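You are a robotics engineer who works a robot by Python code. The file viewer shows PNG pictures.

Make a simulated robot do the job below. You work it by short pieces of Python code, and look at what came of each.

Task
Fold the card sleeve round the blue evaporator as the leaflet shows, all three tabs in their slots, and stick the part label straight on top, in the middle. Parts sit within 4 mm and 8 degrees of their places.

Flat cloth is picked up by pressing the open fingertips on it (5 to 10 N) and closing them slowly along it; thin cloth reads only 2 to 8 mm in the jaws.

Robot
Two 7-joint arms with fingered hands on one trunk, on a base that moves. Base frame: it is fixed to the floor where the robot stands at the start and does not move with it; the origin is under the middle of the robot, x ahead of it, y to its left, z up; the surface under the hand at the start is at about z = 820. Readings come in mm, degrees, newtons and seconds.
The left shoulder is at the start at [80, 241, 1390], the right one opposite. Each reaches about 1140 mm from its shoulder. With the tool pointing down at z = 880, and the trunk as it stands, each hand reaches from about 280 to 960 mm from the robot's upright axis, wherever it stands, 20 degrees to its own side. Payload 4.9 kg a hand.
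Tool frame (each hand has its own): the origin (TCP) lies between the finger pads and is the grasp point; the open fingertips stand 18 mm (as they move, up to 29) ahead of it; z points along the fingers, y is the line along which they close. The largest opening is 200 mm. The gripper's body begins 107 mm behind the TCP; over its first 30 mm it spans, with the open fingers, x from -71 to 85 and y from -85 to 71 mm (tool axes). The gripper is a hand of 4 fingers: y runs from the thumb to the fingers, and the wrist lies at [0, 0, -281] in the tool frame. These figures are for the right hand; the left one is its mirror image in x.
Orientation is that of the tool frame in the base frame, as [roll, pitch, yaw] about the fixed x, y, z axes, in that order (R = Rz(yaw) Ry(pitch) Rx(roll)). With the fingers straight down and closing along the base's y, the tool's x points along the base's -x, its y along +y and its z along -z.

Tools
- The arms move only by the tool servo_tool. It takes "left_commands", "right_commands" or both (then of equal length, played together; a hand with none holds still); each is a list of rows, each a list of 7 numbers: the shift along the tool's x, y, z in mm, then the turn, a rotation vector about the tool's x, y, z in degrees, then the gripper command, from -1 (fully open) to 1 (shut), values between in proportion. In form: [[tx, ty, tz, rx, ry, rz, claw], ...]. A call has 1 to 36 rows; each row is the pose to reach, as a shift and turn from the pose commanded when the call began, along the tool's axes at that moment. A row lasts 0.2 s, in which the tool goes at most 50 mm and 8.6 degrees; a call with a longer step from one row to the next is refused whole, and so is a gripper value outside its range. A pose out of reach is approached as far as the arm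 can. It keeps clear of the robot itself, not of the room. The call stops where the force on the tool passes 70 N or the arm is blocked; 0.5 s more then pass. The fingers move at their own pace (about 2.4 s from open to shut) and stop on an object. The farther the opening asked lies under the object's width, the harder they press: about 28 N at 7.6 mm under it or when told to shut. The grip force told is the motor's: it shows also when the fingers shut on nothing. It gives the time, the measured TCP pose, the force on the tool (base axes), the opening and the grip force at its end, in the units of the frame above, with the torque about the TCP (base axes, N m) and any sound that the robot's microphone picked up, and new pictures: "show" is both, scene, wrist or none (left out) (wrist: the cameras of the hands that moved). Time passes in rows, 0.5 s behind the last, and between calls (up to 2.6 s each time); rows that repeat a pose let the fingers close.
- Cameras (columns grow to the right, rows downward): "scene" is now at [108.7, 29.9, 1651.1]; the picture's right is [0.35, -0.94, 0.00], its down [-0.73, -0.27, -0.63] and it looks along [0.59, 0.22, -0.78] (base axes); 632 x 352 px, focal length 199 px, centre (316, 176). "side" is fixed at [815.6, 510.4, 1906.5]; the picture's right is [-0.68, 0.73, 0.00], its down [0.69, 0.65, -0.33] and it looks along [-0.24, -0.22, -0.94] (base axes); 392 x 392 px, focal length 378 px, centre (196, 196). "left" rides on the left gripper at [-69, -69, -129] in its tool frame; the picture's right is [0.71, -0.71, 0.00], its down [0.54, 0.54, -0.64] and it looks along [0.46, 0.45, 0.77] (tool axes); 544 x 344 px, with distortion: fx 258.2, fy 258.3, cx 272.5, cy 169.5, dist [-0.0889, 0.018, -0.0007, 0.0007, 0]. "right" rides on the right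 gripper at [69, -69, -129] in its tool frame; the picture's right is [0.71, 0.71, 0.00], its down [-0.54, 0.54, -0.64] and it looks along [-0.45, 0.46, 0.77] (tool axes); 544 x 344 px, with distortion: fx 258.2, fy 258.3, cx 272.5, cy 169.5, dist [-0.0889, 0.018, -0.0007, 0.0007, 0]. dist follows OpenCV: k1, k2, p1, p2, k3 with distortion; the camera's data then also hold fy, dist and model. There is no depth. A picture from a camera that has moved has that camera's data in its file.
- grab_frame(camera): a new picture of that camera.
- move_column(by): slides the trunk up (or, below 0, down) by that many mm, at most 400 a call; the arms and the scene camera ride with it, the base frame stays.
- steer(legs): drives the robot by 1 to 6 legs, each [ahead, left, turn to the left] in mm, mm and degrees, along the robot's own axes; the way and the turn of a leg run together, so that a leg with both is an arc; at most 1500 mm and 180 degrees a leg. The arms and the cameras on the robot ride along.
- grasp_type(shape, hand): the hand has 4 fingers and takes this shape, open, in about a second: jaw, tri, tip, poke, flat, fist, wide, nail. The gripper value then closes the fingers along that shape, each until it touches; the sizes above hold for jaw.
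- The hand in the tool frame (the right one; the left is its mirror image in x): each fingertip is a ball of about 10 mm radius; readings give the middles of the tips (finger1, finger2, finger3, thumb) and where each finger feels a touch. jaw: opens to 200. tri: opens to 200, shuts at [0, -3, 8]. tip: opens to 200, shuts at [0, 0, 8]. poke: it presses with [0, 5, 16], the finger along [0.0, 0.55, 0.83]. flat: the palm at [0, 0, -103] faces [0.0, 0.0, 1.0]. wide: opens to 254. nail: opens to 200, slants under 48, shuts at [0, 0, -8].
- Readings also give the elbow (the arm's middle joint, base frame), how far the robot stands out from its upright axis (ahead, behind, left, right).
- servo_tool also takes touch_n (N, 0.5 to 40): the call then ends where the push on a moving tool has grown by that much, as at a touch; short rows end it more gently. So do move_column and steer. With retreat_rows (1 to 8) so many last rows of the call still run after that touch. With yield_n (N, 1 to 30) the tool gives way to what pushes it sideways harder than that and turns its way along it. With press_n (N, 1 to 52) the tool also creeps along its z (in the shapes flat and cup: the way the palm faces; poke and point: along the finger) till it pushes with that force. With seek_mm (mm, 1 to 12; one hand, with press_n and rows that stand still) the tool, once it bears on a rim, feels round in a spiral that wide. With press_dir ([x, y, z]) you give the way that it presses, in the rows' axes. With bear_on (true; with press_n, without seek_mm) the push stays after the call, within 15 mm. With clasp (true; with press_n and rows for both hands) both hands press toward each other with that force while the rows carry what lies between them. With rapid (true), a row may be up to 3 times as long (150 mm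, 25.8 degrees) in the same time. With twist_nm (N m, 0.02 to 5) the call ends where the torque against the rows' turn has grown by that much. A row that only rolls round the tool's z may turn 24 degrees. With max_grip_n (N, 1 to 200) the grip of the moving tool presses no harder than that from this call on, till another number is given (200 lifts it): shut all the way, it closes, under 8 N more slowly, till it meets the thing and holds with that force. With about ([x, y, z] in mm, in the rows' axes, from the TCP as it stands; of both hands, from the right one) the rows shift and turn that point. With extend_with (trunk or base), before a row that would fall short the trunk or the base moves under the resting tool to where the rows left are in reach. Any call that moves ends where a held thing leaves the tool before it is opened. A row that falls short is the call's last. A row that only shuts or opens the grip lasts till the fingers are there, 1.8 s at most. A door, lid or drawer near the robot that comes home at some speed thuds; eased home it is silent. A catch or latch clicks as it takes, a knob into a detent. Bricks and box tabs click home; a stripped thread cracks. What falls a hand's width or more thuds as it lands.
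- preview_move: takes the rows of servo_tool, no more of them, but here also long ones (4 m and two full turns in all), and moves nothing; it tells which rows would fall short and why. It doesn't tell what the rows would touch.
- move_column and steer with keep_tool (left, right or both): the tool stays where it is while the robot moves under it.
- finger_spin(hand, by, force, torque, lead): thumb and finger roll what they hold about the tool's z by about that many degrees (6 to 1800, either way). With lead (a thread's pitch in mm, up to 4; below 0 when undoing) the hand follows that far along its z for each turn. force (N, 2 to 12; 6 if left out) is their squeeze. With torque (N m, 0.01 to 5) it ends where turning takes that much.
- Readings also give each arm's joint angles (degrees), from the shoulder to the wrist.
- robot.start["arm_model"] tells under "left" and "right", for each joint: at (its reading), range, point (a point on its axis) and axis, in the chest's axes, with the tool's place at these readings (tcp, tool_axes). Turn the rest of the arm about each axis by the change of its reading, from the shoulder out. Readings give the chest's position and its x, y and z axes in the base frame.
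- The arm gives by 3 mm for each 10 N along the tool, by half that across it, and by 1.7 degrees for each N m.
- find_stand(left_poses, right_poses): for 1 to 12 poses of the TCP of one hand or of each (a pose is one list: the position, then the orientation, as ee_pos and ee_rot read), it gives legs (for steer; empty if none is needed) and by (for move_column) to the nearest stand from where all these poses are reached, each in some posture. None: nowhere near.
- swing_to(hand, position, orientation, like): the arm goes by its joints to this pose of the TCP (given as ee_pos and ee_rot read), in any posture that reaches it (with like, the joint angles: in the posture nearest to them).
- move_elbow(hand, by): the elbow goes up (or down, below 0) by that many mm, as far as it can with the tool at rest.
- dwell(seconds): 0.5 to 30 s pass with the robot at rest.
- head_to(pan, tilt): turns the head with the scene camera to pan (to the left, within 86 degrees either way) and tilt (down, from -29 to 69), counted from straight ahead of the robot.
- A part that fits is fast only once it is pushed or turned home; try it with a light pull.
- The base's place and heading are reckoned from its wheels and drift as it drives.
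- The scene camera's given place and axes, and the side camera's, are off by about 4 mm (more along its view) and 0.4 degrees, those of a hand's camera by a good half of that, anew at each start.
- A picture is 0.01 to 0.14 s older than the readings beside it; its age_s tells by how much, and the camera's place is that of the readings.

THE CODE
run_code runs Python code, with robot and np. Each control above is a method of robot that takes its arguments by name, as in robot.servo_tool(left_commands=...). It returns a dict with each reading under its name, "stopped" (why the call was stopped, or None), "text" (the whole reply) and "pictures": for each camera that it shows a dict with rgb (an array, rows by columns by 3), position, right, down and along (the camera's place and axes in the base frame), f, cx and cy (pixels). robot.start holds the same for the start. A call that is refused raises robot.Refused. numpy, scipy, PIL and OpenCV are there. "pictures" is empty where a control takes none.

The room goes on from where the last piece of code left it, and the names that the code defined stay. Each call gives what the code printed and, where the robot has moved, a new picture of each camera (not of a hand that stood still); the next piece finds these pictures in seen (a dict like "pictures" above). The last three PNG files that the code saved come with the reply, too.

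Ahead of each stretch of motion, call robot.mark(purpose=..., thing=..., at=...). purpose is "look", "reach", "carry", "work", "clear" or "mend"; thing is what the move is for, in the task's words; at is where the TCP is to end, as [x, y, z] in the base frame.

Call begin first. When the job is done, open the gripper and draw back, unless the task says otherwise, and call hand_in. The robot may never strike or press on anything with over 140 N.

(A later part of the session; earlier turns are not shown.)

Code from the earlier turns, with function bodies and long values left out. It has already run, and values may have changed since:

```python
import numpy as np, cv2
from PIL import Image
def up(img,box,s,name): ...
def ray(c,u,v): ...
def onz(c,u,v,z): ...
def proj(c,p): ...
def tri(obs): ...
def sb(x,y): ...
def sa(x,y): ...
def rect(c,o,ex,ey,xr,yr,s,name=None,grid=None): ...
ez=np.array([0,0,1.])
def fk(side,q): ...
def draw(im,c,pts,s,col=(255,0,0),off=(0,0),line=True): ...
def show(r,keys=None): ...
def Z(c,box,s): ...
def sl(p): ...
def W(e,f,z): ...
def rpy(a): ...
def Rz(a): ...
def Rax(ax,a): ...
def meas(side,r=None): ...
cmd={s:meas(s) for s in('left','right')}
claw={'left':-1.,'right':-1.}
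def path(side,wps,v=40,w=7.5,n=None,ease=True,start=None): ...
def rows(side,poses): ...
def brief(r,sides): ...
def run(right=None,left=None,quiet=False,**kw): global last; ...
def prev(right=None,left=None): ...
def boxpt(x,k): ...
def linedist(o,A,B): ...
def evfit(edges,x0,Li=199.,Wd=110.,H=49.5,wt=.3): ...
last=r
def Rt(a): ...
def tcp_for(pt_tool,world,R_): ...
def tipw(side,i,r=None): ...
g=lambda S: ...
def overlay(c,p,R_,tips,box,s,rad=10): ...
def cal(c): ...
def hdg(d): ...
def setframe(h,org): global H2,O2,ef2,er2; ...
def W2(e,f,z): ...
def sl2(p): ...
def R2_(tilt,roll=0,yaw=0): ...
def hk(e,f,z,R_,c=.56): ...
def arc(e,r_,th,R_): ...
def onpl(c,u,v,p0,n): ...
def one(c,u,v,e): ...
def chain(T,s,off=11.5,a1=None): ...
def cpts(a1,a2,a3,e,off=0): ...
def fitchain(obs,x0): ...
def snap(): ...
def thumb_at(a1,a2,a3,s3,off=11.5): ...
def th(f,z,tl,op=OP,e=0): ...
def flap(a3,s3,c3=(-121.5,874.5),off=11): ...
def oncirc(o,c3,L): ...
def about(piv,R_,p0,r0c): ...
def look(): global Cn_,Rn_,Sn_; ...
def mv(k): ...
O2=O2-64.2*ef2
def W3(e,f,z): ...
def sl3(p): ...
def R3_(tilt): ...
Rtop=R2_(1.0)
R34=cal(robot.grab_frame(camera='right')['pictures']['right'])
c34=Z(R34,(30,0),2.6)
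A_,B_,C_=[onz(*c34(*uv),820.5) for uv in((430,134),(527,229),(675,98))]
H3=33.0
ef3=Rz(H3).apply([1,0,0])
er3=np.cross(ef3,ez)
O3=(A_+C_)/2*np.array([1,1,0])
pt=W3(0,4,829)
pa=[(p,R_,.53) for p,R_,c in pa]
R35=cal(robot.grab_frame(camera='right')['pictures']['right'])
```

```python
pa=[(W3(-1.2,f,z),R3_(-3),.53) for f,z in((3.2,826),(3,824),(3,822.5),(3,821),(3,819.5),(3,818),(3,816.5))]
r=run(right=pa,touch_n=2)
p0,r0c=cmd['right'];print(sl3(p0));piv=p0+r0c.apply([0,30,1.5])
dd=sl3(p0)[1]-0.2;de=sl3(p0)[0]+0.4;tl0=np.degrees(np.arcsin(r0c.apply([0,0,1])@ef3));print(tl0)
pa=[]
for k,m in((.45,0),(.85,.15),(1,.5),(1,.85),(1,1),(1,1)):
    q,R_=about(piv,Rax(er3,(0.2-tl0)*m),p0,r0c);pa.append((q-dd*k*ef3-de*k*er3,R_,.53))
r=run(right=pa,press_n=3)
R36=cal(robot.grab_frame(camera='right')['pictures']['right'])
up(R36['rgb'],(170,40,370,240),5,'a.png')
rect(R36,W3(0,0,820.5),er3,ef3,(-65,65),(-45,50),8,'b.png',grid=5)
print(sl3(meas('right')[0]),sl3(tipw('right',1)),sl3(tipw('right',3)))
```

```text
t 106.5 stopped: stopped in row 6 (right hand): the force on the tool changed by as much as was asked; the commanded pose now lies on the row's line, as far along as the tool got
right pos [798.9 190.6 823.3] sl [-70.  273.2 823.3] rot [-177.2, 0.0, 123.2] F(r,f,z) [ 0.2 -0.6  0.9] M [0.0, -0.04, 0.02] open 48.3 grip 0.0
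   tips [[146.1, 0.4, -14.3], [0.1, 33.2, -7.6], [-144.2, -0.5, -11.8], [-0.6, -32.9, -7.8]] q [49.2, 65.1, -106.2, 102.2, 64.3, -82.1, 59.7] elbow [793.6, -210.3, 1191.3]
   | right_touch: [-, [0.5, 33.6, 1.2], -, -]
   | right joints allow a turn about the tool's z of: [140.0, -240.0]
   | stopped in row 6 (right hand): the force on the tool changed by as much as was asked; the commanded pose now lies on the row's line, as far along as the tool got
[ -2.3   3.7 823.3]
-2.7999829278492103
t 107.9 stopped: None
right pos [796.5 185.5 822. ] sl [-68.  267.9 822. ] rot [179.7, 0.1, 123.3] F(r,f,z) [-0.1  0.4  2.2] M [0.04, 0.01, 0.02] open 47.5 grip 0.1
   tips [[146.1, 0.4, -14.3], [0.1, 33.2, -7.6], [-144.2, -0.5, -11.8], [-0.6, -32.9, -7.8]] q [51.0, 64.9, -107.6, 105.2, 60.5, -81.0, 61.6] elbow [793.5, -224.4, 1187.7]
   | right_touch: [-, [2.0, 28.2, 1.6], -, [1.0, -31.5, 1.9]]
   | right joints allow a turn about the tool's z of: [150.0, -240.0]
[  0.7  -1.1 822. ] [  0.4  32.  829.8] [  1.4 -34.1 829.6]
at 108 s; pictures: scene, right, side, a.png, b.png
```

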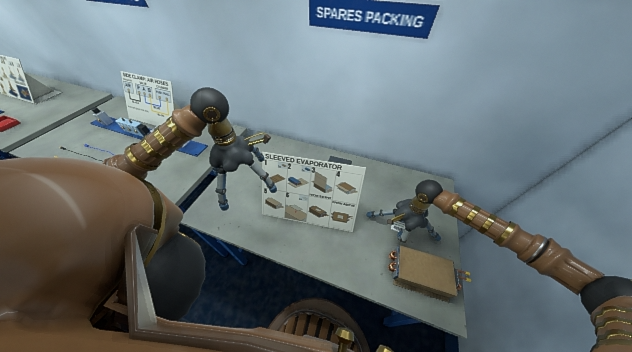

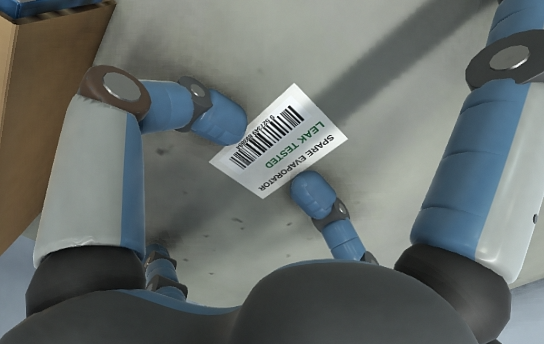

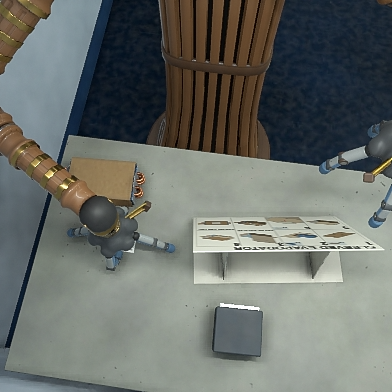

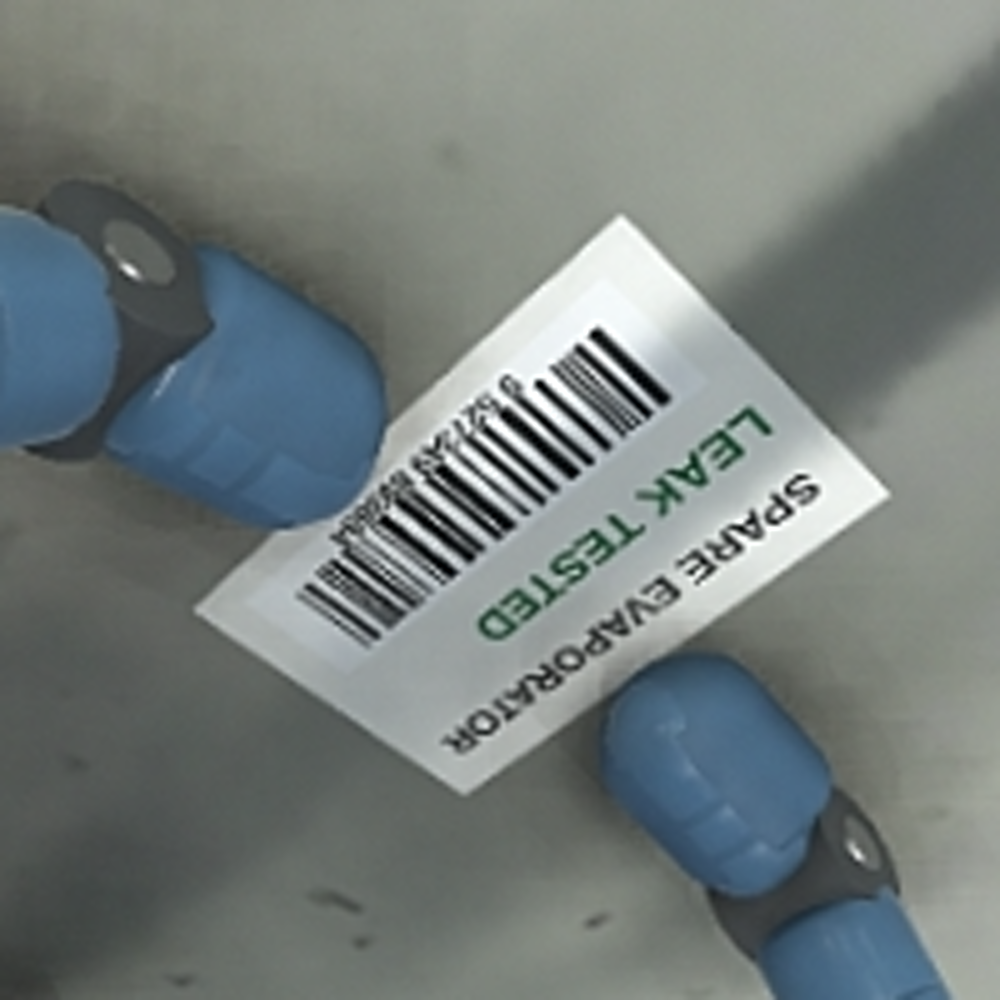

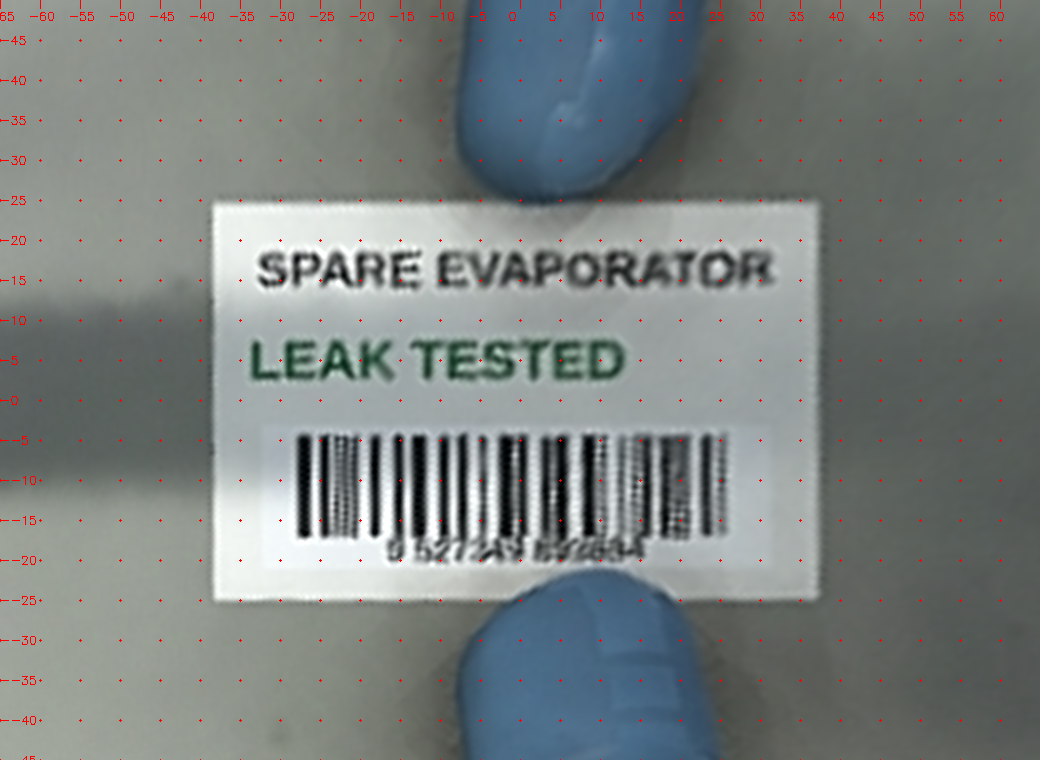

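```python
p0,r0c=cmd['right'];p1=p0-2*er3+1*ef3
r=run(right=[(p1,r0c,.53),(p1,r0c,.64),(p1,r0c,.64),(p1,r0c,.64)],press_n=4,max_grip_n=3.5)
R37=cal(robot.grab_frame(camera='right')['pictures']['right'])
up(R37['rgb'],(170,40,370,240),5,'a.png')
rect(R37,W3(0,0,820.5),er3,ef3,(-65,65),(-45,50),8,'b.png',grid=5)
print(sl3(meas('right')[0]),sl3(tipw('right',1)),sl3(tipw('right',3)))
```

```text
t 109.4 stopped: None
right pos [796.  188.7 821.7] sl [-70.6 269.8 821.7] rot [179.7, 0.0, 123.3] F(r,f,z) [0.1 0.6 4.9] M [0.13, 0.1, 0.01] open 41.9 grip 3.5
   tips [[136.7, -0.3, -6.5], [-1.3, 30.9, -7.9], [-137.3, 0.2, -5.7], [-0.2, -32.3, -8.1]] q [50.7, 64.8, -107.3, 104.9, 60.5, -81.1, 61.6] elbow [791.0, -224.8, 1185.2]
   | left_mean force: [0.17, 0.22, 0.09]
   | right_mean force: [0.83, -0.19, 3.67]
   | right_touch: [[137.2, -0.2, 2.4], [5.0, 24.5, 2.1], [-137.6, 0.4, 2.2], [-0.6, -25.3, 1.1]]
   | right joints allow a turn about the tool's z of: [150.0, -240.0]
[ -2.3   0.2 821.7] [ -1.2  31.1 829.8] [ -1.9 -32.2 829.6]
at 109 s; pictures: scene, right, side, a.png, b.png
```

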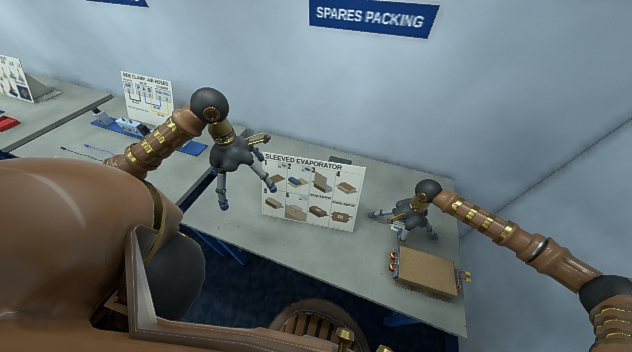

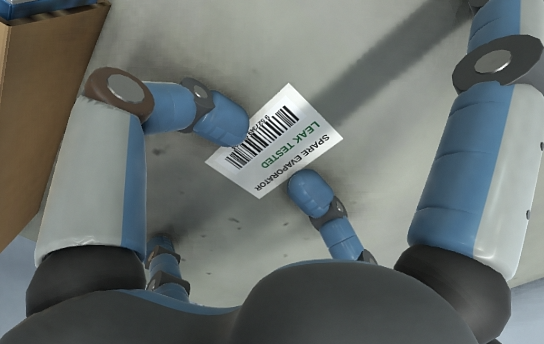

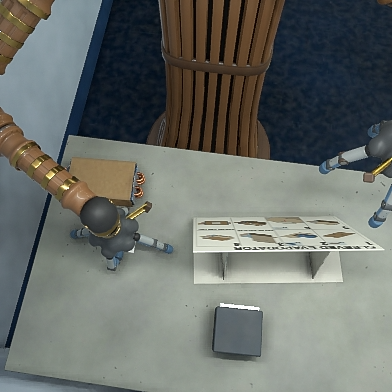

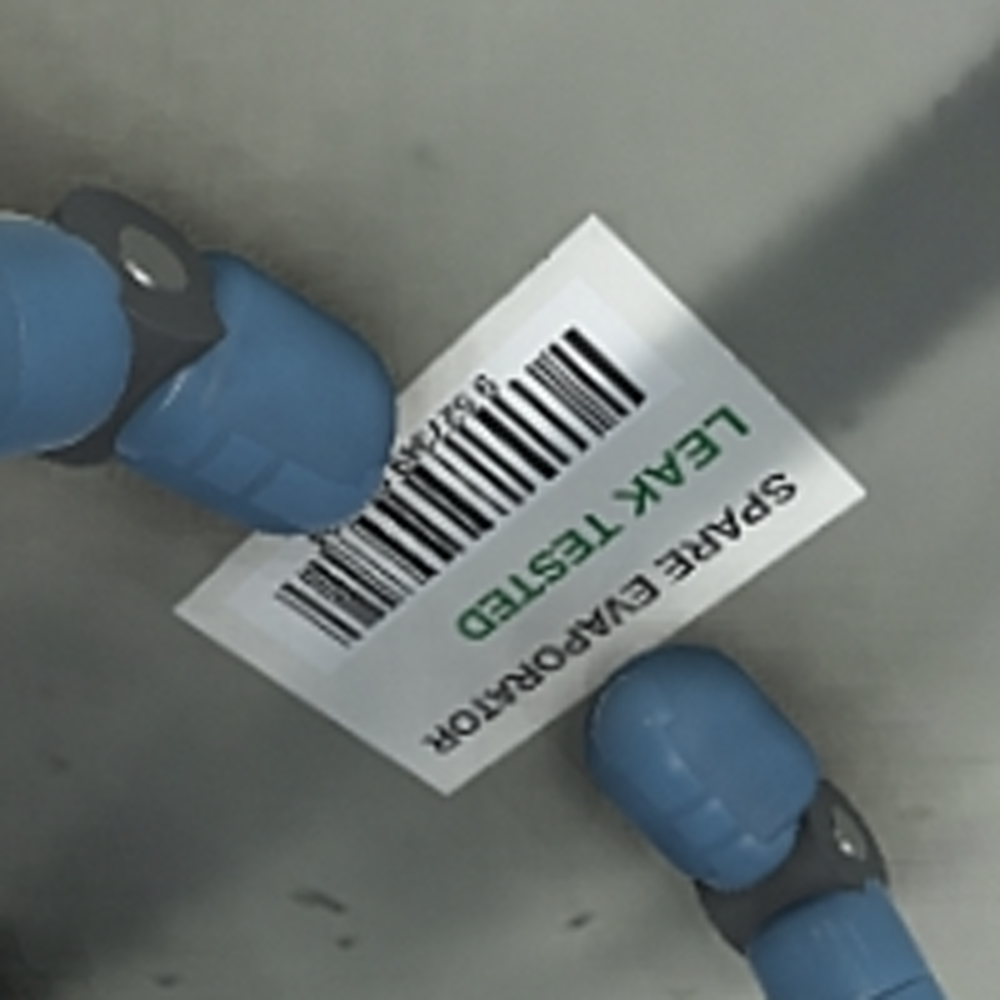

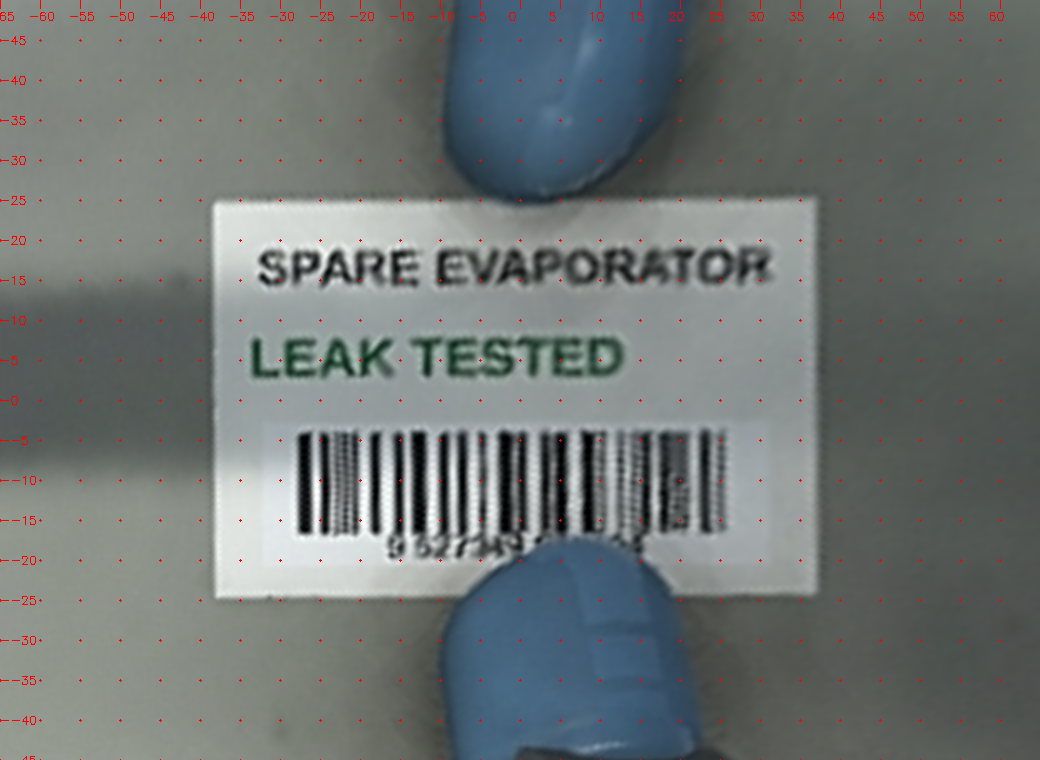

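```python
p0,r0c=cmd['right']
r=run(right=[(p0,r0c,.68)]*3,press_n=6,max_grip_n=6)
R38=cal(robot.grab_frame(camera='right')['pictures']['right'])
up(R38['rgb'],(170,40,370,240),5,'a.png')
rect(R38,W3(0,0,820.5),er3,ef3,(-65,65),(-45,50),8,'b.png',grid=5)
print(sl3(meas('right')[0]),sl3(tipw('right',1)),sl3(tipw('right',3)))
```

```text
t 110.3 stopped: stopped in row 3 (right hand): the held thing left the tool; the commanded pose is now the measured one
right pos [795.2 189.1 824.4] sl [-71.5 269.5 824.4] rot [179.8, -0.1, 123.3] F(r,f,z) [0.5 1.4 6.9] M [-0.03, -0.03, 0.04] open 33.5 grip 5.8
   tips [[133.0, 0.4, -2.7], [-0.2, 21.3, -11.3], [-134.4, 0.2, -4.3], [-0.2, -25.9, -9.7]] q [50.8, 64.8, -107.2, 105.2, 60.6, -81.1, 61.5] elbow [790.2, -225.1, 1184.6]
   | left_mean force: [-0.29, -0.11, -0.26]
   | right_mean force: [0.64, 0.05, 6.0]
   | right_touch: [[133.2, -0.7, 4.1], -, [-134.7, 0.2, 3.7], -]
   | right joints allow a turn about the tool's z of: [150.0, -240.0]
   | stopped in row 3 (right hand): the held thing left the tool; the commanded pose is now the measured one
[ -3.1  -0.3 824.4] [ -3.   21.  835.8] [ -2.7 -26.2 834. ]
at 110 s; pictures: scene, right, side, a.png, b.png
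```

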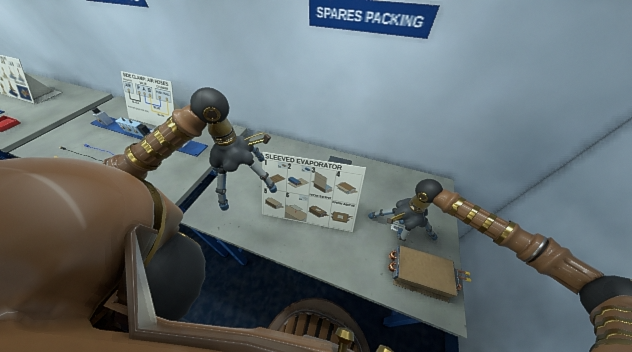

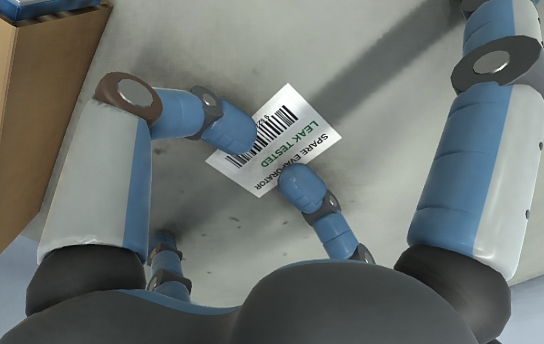

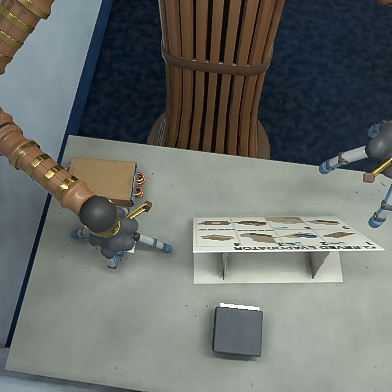

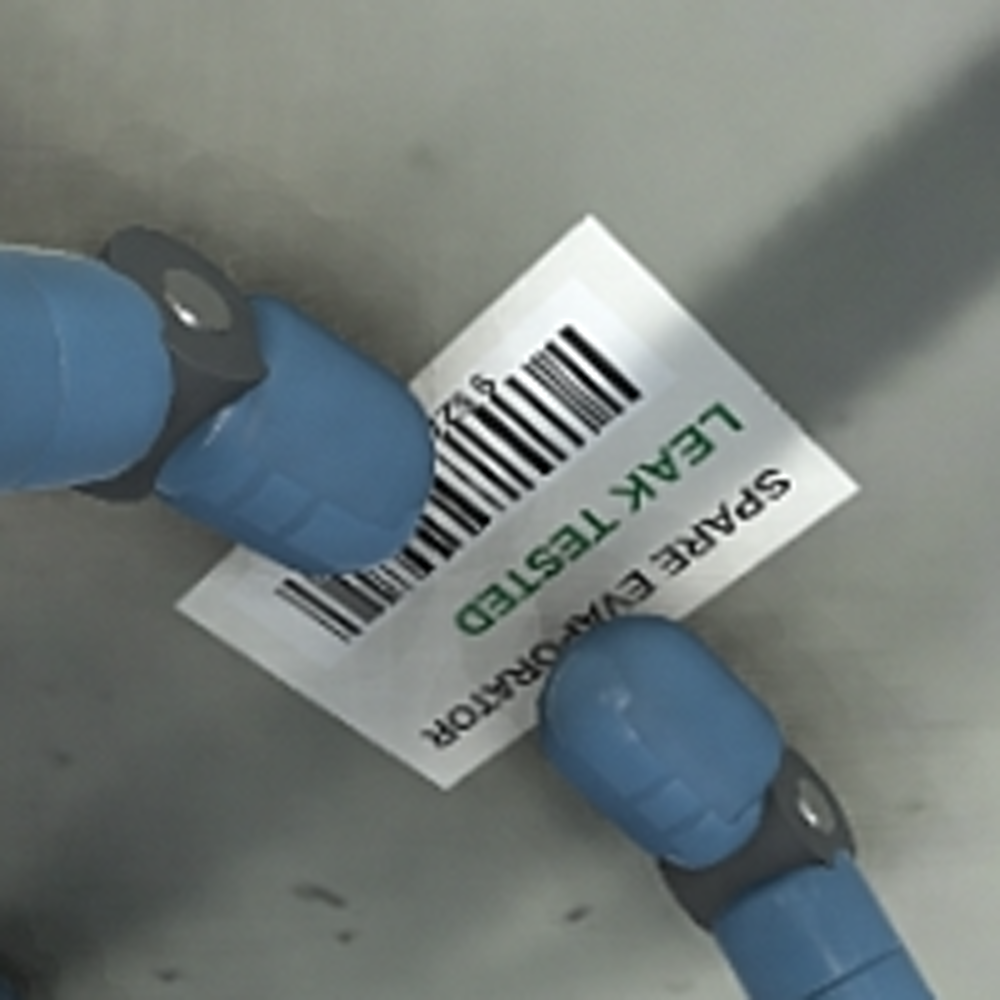

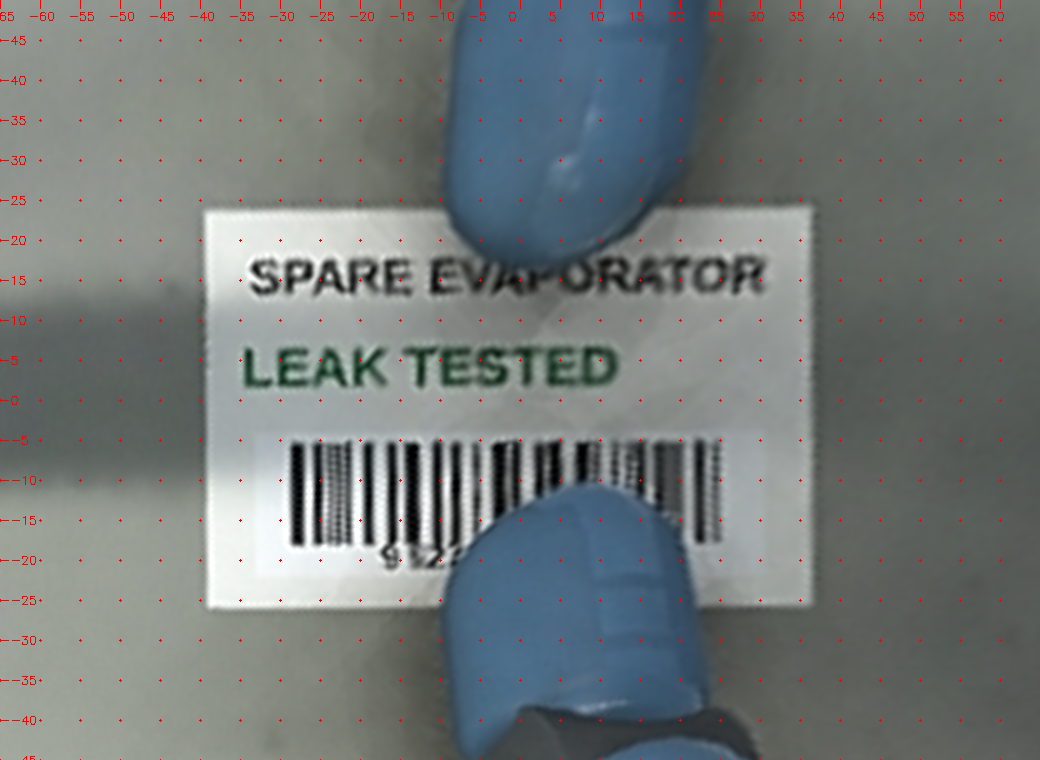

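```python
def feat(c):
    im=cv2.cvtColor(rect(c,W3(0,0,820.3),er3,ef3,(-100,160),(-70,90),5),cv2.COLOR_RGB2GRAY).astype(np.float32);return im
ims=[feat(c) for c in(R35,R36,R37,R38)]
def px(e,f): return int((e+100)*5),int((90-f)*5)
Image.fromarray(np.clip((ims[1]-60)*2,0,255).astype(np.uint8)).save('a.png')
def shift(a,b,e0,e1,f0,f1):
    x0,y0=px(e0,f1);x1,y1=px(e1,f0)
    hp=lambda m:cv2.GaussianBlur(m,(0,0),1.5)-cv2.GaussianBlur(m,(0,0),12)
    a,b=hp(a),hp(b);t=a[y0:y1,x0:x1];s=cv2.matchTemplate(b[y0-20:y1+20,x0-20:x1+20],t,cv2.TM_CCOEFF_NORMED)
    s=cv2.resize(s,None,fx=5,fy=5,interpolation=cv2.INTER_CUBIC);i=np.unravel_index(s.argmax(),s.shape)
    return np.round([((i[1]+.5)/5-20.5)/5,-((i[0]+.5)/5-20.5)/5],2).tolist(),round(float(s.max()),2)
for k in(0,2,3):
    print(k,'label L',shift(ims[1],ims[k],-36,-15,-20,22),'label R',shift(ims[1],ims[k],22,35,5,22),'speck',shift(ims[1],ims[k],-47,-40,11,19),'speck2',shift(ims[1],ims[k],-37,-25,-47,-37))
```

```text
0 label L ([-0.04, 0.68], 0.97) label R ([0.0, 0.88], 0.98) speck ([1.12, -4.08], 0.88) speck2 ([0.12, 0.28], 0.86)
2 label L ([0.08, 0.28], 0.98) label R ([-0.24, 0.44], 0.99) speck ([0.44, 0.68], 0.96) speck2 ([0.24, 0.52], 0.82)
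3 label L ([-0.88, -0.92], 0.98) label R ([-0.88, -0.68], 0.97) speck ([-0.88, -0.44], 0.98) speck2 ([-0.76, -0.8], 0.88)
at 110 s; pictures: a.png
```

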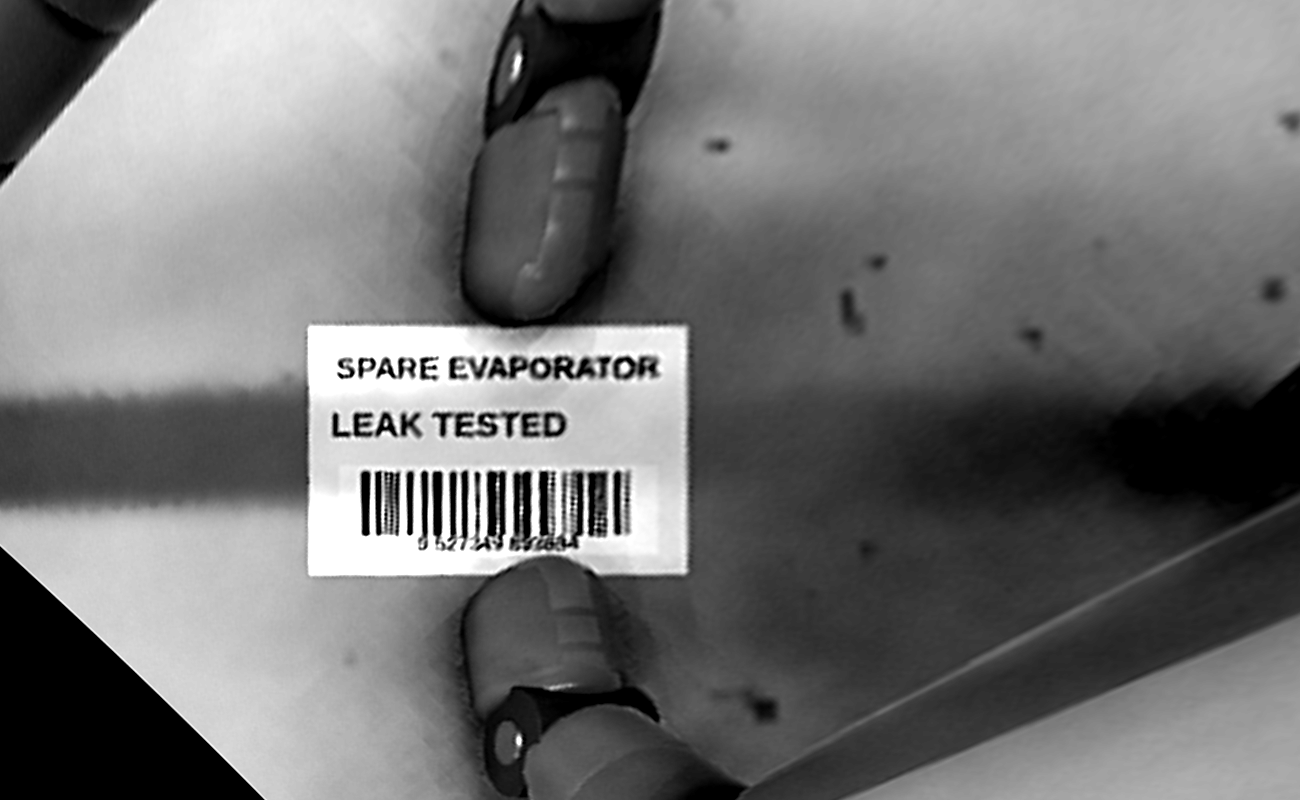

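```python
p0,r0c=cmd['right']
RT=lambda a:Rz(0.3)*R3_(a)
robot.mark(purpose='mend',thing='part label',at=[float(x) for x in W3(0,0,822)])
r=run(right=[(W3(-1.5,1.5,828),RT(-1.5),.53),(W3(-1,3,828),RT(-2.5),.53),(W3(-.8,3,827),RT(-2.5),.53),(W3(-.8,3,826),RT(-2.5),.53)],max_grip_n=10)
r=run(right=[(W3(-.8,3,z),RT(-2.5),.53) for z in(824,822.5,821,819.5,818,816.5)],touch_n=2)
p0,r0c=cmd['right'];print(sl3(p0));piv=p0+r0c.apply([0,30,1.5])
dd=sl3(p0)[1]+1.0;de=sl3(p0)[0]+1.0;tl0=np.degrees(np.arcsin(r0c.apply([0,0,1])@ef3));print(tl0)
pa=[]
for k,m in((.45,0),(.85,.15),(1,.5),(1,.85),(1,1),(1,1)):
    q,R_=about(piv,Rax(er3,(0.0-tl0)*m),p0,r0c);pa.append((q-dd*k*ef3-de*k*er3,R_,.53))
r=run(right=pa,press_n=5)
R39=cal(robot.grab_frame(camera='right')['pictures']['right'])
rect(R39,W3(0,0,820.5),er3,ef3,(-65,65),(-45,50),8,'b.png',grid=5)
print(sl3(meas('right')[0]),sl3(tipw('right',1)),sl3(tipw('right',3)))
m=feat(R39);print('label L',shift(ims[1],m,-36,-15,-20,22),'label R',shift(ims[1],m,22,35,5,22),'speck',shift(ims[1],m,35,50,55,67),'speck2',shift(ims[1],m,62,80,20,42),shift(ims[1],m,-37,-25,-47,-37))
```

```text
t 112.2 stopped: None
right pos [799.3 188.5 822.6] sl [-68.2 272.  822.6] rot [-177.6, -0.3, 123.3] F(r,f,z) [-0.4 -0.  -0.2] M [-0.02, -0.02, 0.0] open 47.7 grip 0.2
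   tips [[143.7, -0.2, -11.0], [0.4, 33.6, -7.7], [-146.3, -0.7, -12.6], [0.2, -33.6, -8.9]] q [49.7, 64.9, -106.1, 102.6, 63.7, -82.1, 59.5] elbow [791.5, -214.6, 1188.3]
   | right joints allow a turn about the tool's z of: [150.0, -240.0]
t 113.2 stopped: stopped in row 3 (right hand): the force on the tool changed by as much as was asked; the commanded pose now lies on the row's line, as far along as the tool got
right pos [799.9 188.7 822.7] sl [-67.9 272.6 822.7] rot [-177.7, -0.3, 123.3] F(r,f,z) [-0.4  0.3  1.4] M [0.03, -0.03, -0.01] open 47.4 grip 0.1
   tips [[143.7, -0.2, -11.0], [0.4, 33.6, -7.7], [-146.3, -0.7, -12.6], [0.2, -33.6, -8.9]] q [49.7, 64.8, -106.0, 102.5, 63.5, -82.1, 59.4] elbow [794.5, -215.0, 1188.3]
   | right_touch: [-, [0.2, 32.5, 2.5], -, -]
   | right joints allow a turn about the tool's z of: [150.0, -240.0]
   | stopped in row 3 (right hand): the force on the tool changed by as much as was asked; the commanded pose now lies on the row's line, as far along as the tool got
[ -0.2   3.5 822.7]
-2.301539238025946
t 114.7 stopped: None
right pos [796.8 187.9 821. ] sl [-69.5 269.8 821. ] rot [-180.0, 0.0, 123.4] F(r,f,z) [1.1 0.4 6.8] M [-0.01, 0.01, -0.01] open 48.4 grip 0.1
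   tips [[143.7, -0.2, -11.0], [0.4, 33.6, -7.7], [-146.3, -0.7, -12.6], [0.2, -33.6, -8.9]] q [50.9, 64.4, -107.1, 104.8, 60.6, -81.4, 61.1] elbow [789.1, -221.7, 1181.4]
   | right_touch: [-, [-1.4, 28.9, 0.5], -, [-0.7, -29.8, 1.0]]
   | right joints allow a turn about the tool's z of: [150.0, -240.0]
[ -1.2   0.4 821. ] [ -1.8  34.  828.7] [ -1.2 -33.2 829.9]
label L ([-0.92, -2.28], 0.98) label R ([-1.4, -2.16], 0.97) speck ([-1.56, -2.48], 0.98) speck2 ([-1.72, -2.28], 0.98) ([-0.84, -1.52], 0.82)
at 115 s; pictures: scene, right, side, b.png
```

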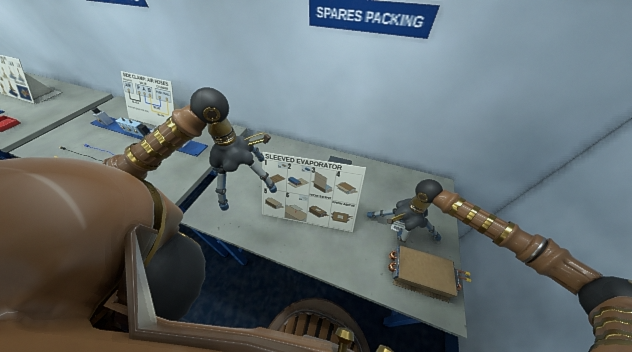

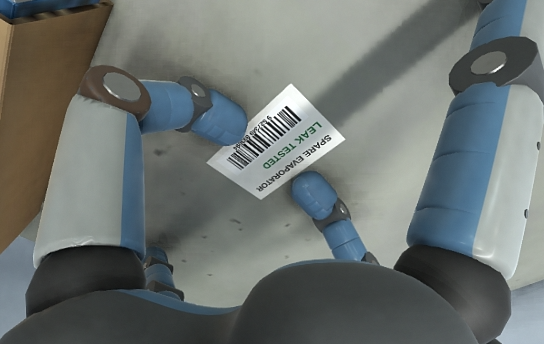

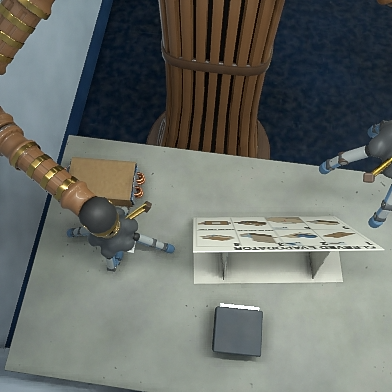

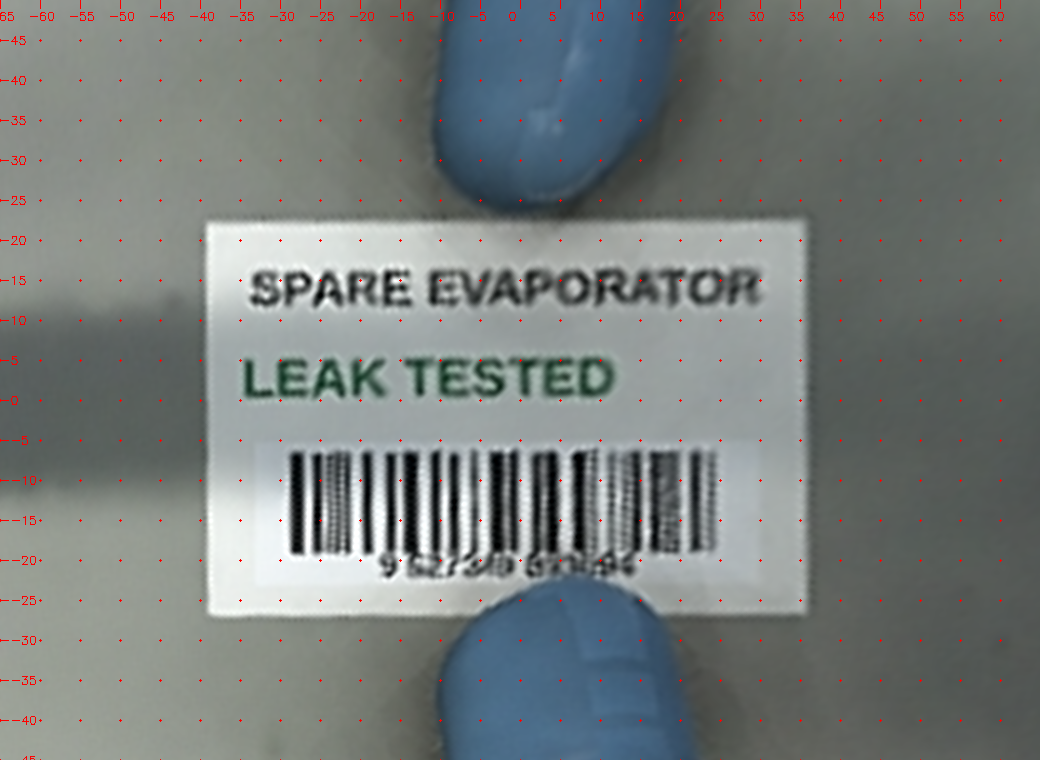

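```python
print(cmd, claw)
print(last['text'])
c,s,sd=snap()
from PIL import Image
Image.fromarray(c['rgb']).resize((1088,688),Image.LANCZOS).save('r.png')
Image.fromarray(sd['rgb']).resize((1176,1176),Image.LANCZOS).save('sd.png')
Image.fromarray(s['rgb']).resize((1264,704),Image.LANCZOS).save('sc.png')
```

```text
{'left': (array([ 307.4,  583.5, 1110.8]), Rotation.from_matrix(array([[-0.8, -0.6,  0. ],
                            [-0.6,  0.8, -0. ],
                            [-0. , -0. , -1. ]]))), 'right': (array([796.8, 187.9, 821. ]), Rotation.from_matrix(array([[-0.6,  0.8, -0. ],
                            [ 0.8,  0.6, -0. ],
                            [ 0. , -0. , -1. ]])))} {'left': -1.0, 'right': 0.53}
time_s: 114.7
left_ee_pos: [306.5, 582.5, 1111.7]
left_ee_rot: [-179.6, 0.1, -145.6]
left_wrist_force: [-1.0, 0.7, 0.5]
left_moment: [0.01, 0.03, 0.0]
left_opening: 200.2
left_grasp_force: 0.1
left_shape: jaw
left_fingertips: [[-110.4, -0.4, 8.0], [0.5, 109.4, 7.9], [110.5, 0.1, 7.8], [0.4, -110.8, 8.4]]
left_joint angles: [-90.7, -66.5, 102.8, 139.6, 83.4, -115.3, 136.1]
left_elbow: [-74.2, 615.7, 1218.1]
right_ee_pos: [796.8, 187.9, 821.0]
right_ee_rot: [-180.0, 0.0, 123.4]
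right_wrist_force: [1.1, -0.5, 6.8]
right_moment: [-0.01, 0.01, -0.01]
right_opening: 48.4
right_grasp_force: 0.1
right_shape: nail
right_fingertips: [[143.7, -0.2, -11.0], [0.4, 33.6, -7.7], [-146.3, -0.7, -12.6], [0.2, -33.6, -8.9]]
right_touch: [-, [-1.4, 28.9, 0.5], -, [-0.7, -29.8, 1.0]]
right_joint angles: [50.9, 64.4, -107.1, 104.8, 60.6, -81.4, 61.1]
right_elbow: [789.1, -221.7, 1181.4]
right joints allow a turn about the tool's z of: [150.0, -240.0]
trunk travel left (down, up): [-406.0, 434.0]
robot x, y, heading: [197.0, 3.6, 34.2]
stands out: [697.0, 300.0, 748.0, 606.0]
chest position: [197.4, 9.3, 1387.3]
chest axes: [[0.825, 0.5651, -0.0031], [-0.5651, 0.825, -0.001], [0.002, 0.0026, 1.0]]
head pan, tilt: [20.6, 50.7]
at 115 s; pictures: r.png, sd.png, sc.png
```

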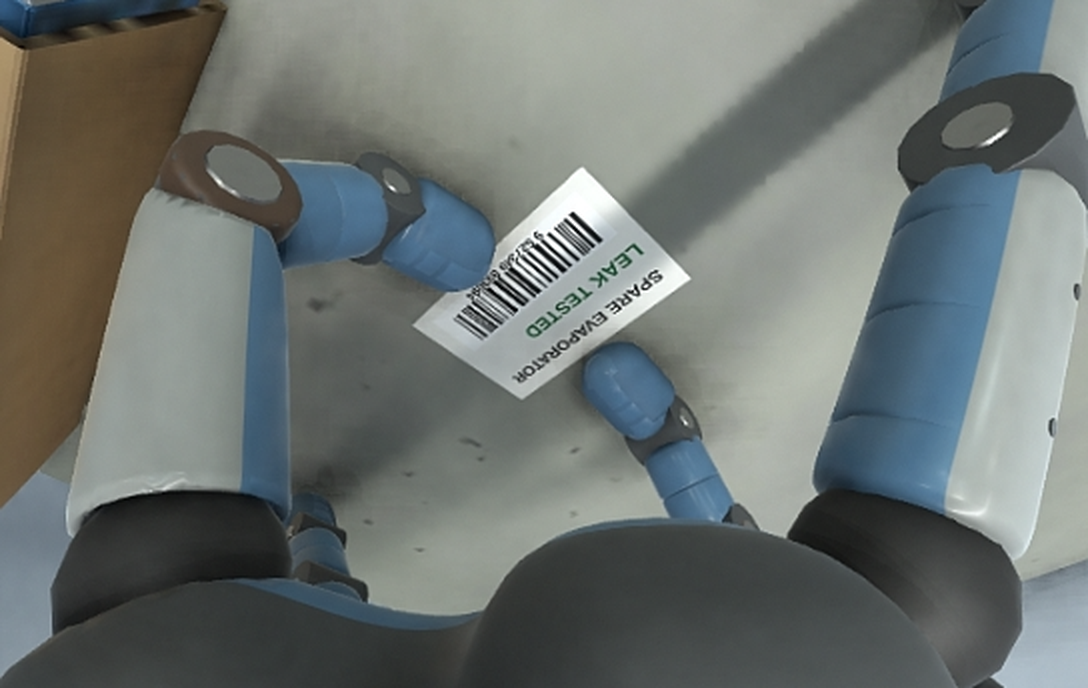

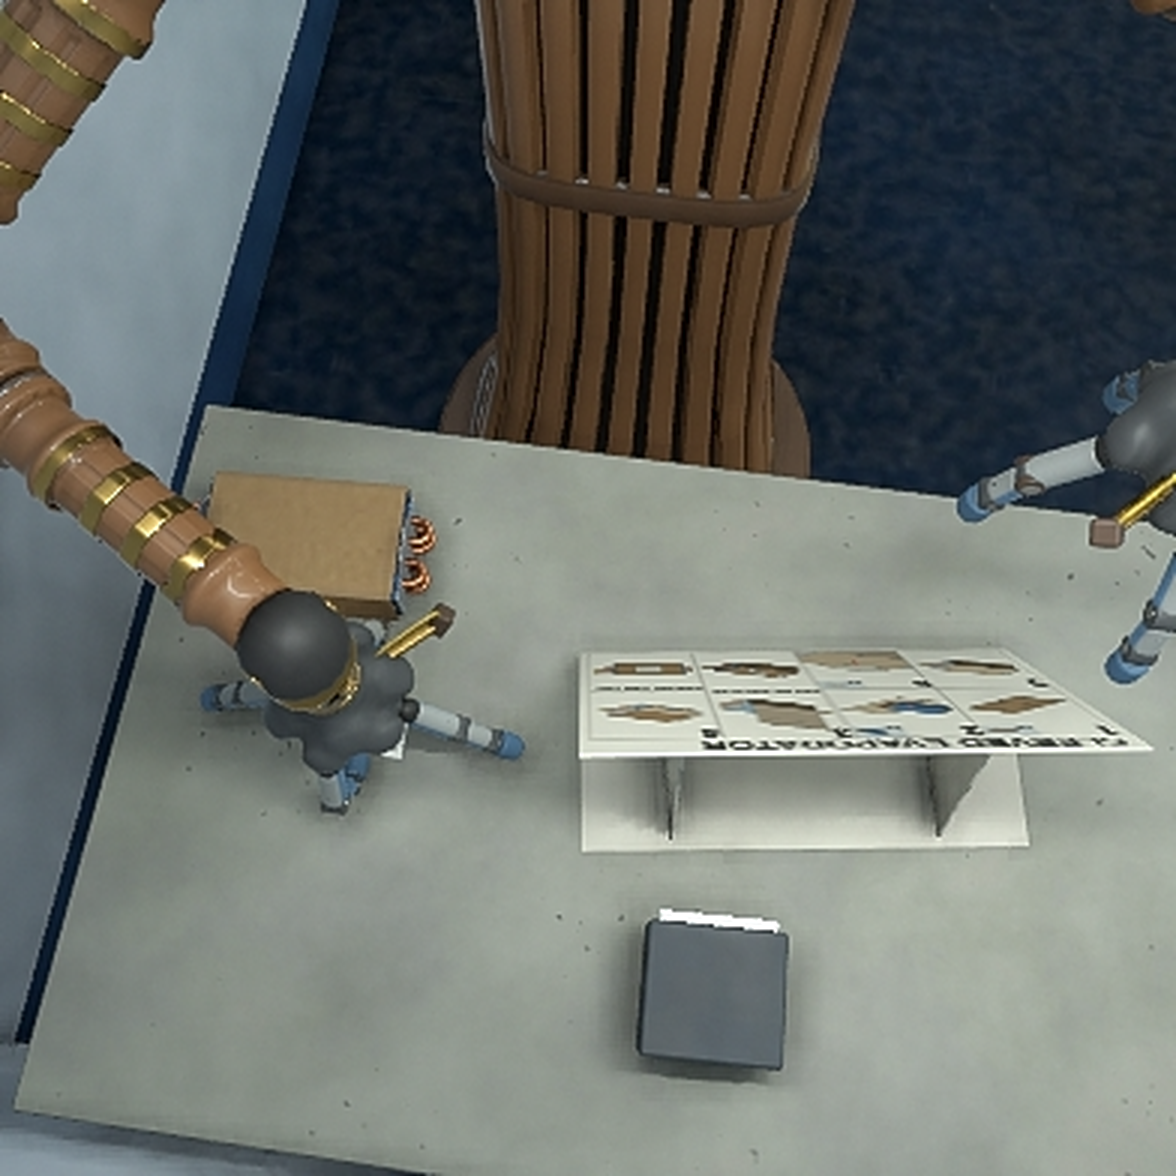

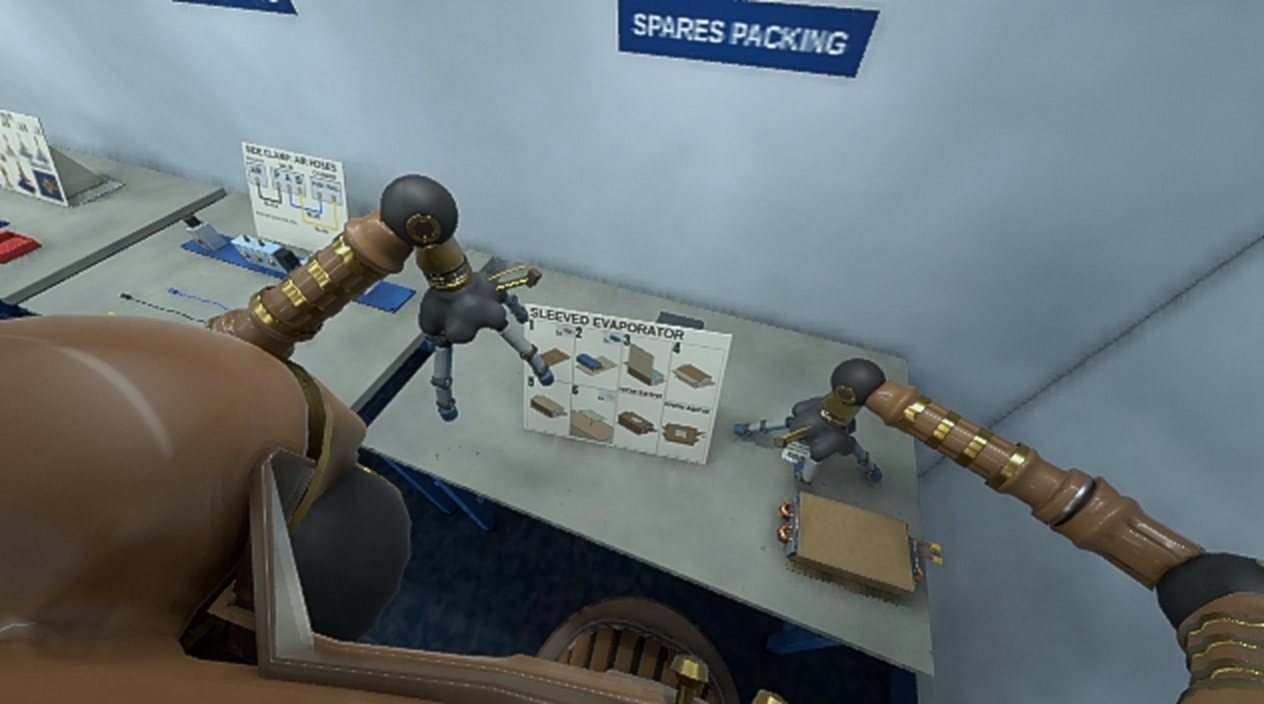

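```python
print(O2,O3,H2,H3)
im=rect(c,W3(0,0,819.3),er3,ef3,(-60,60),(-45,45),9,'a.png',grid=10)
up(c['rgb'],(0,0,140,140),7,'b.png')
im=rect(sd,W2(0,0,877.5),er2,ef2,(-130,130),(-90,90),4,'c.png',grid=20)
```

```text
[708.3  18.8   0. ] [797.1 186.7   0. ] 37.5 33.0
at 115 s; pictures: a.png, b.png, c.png
```

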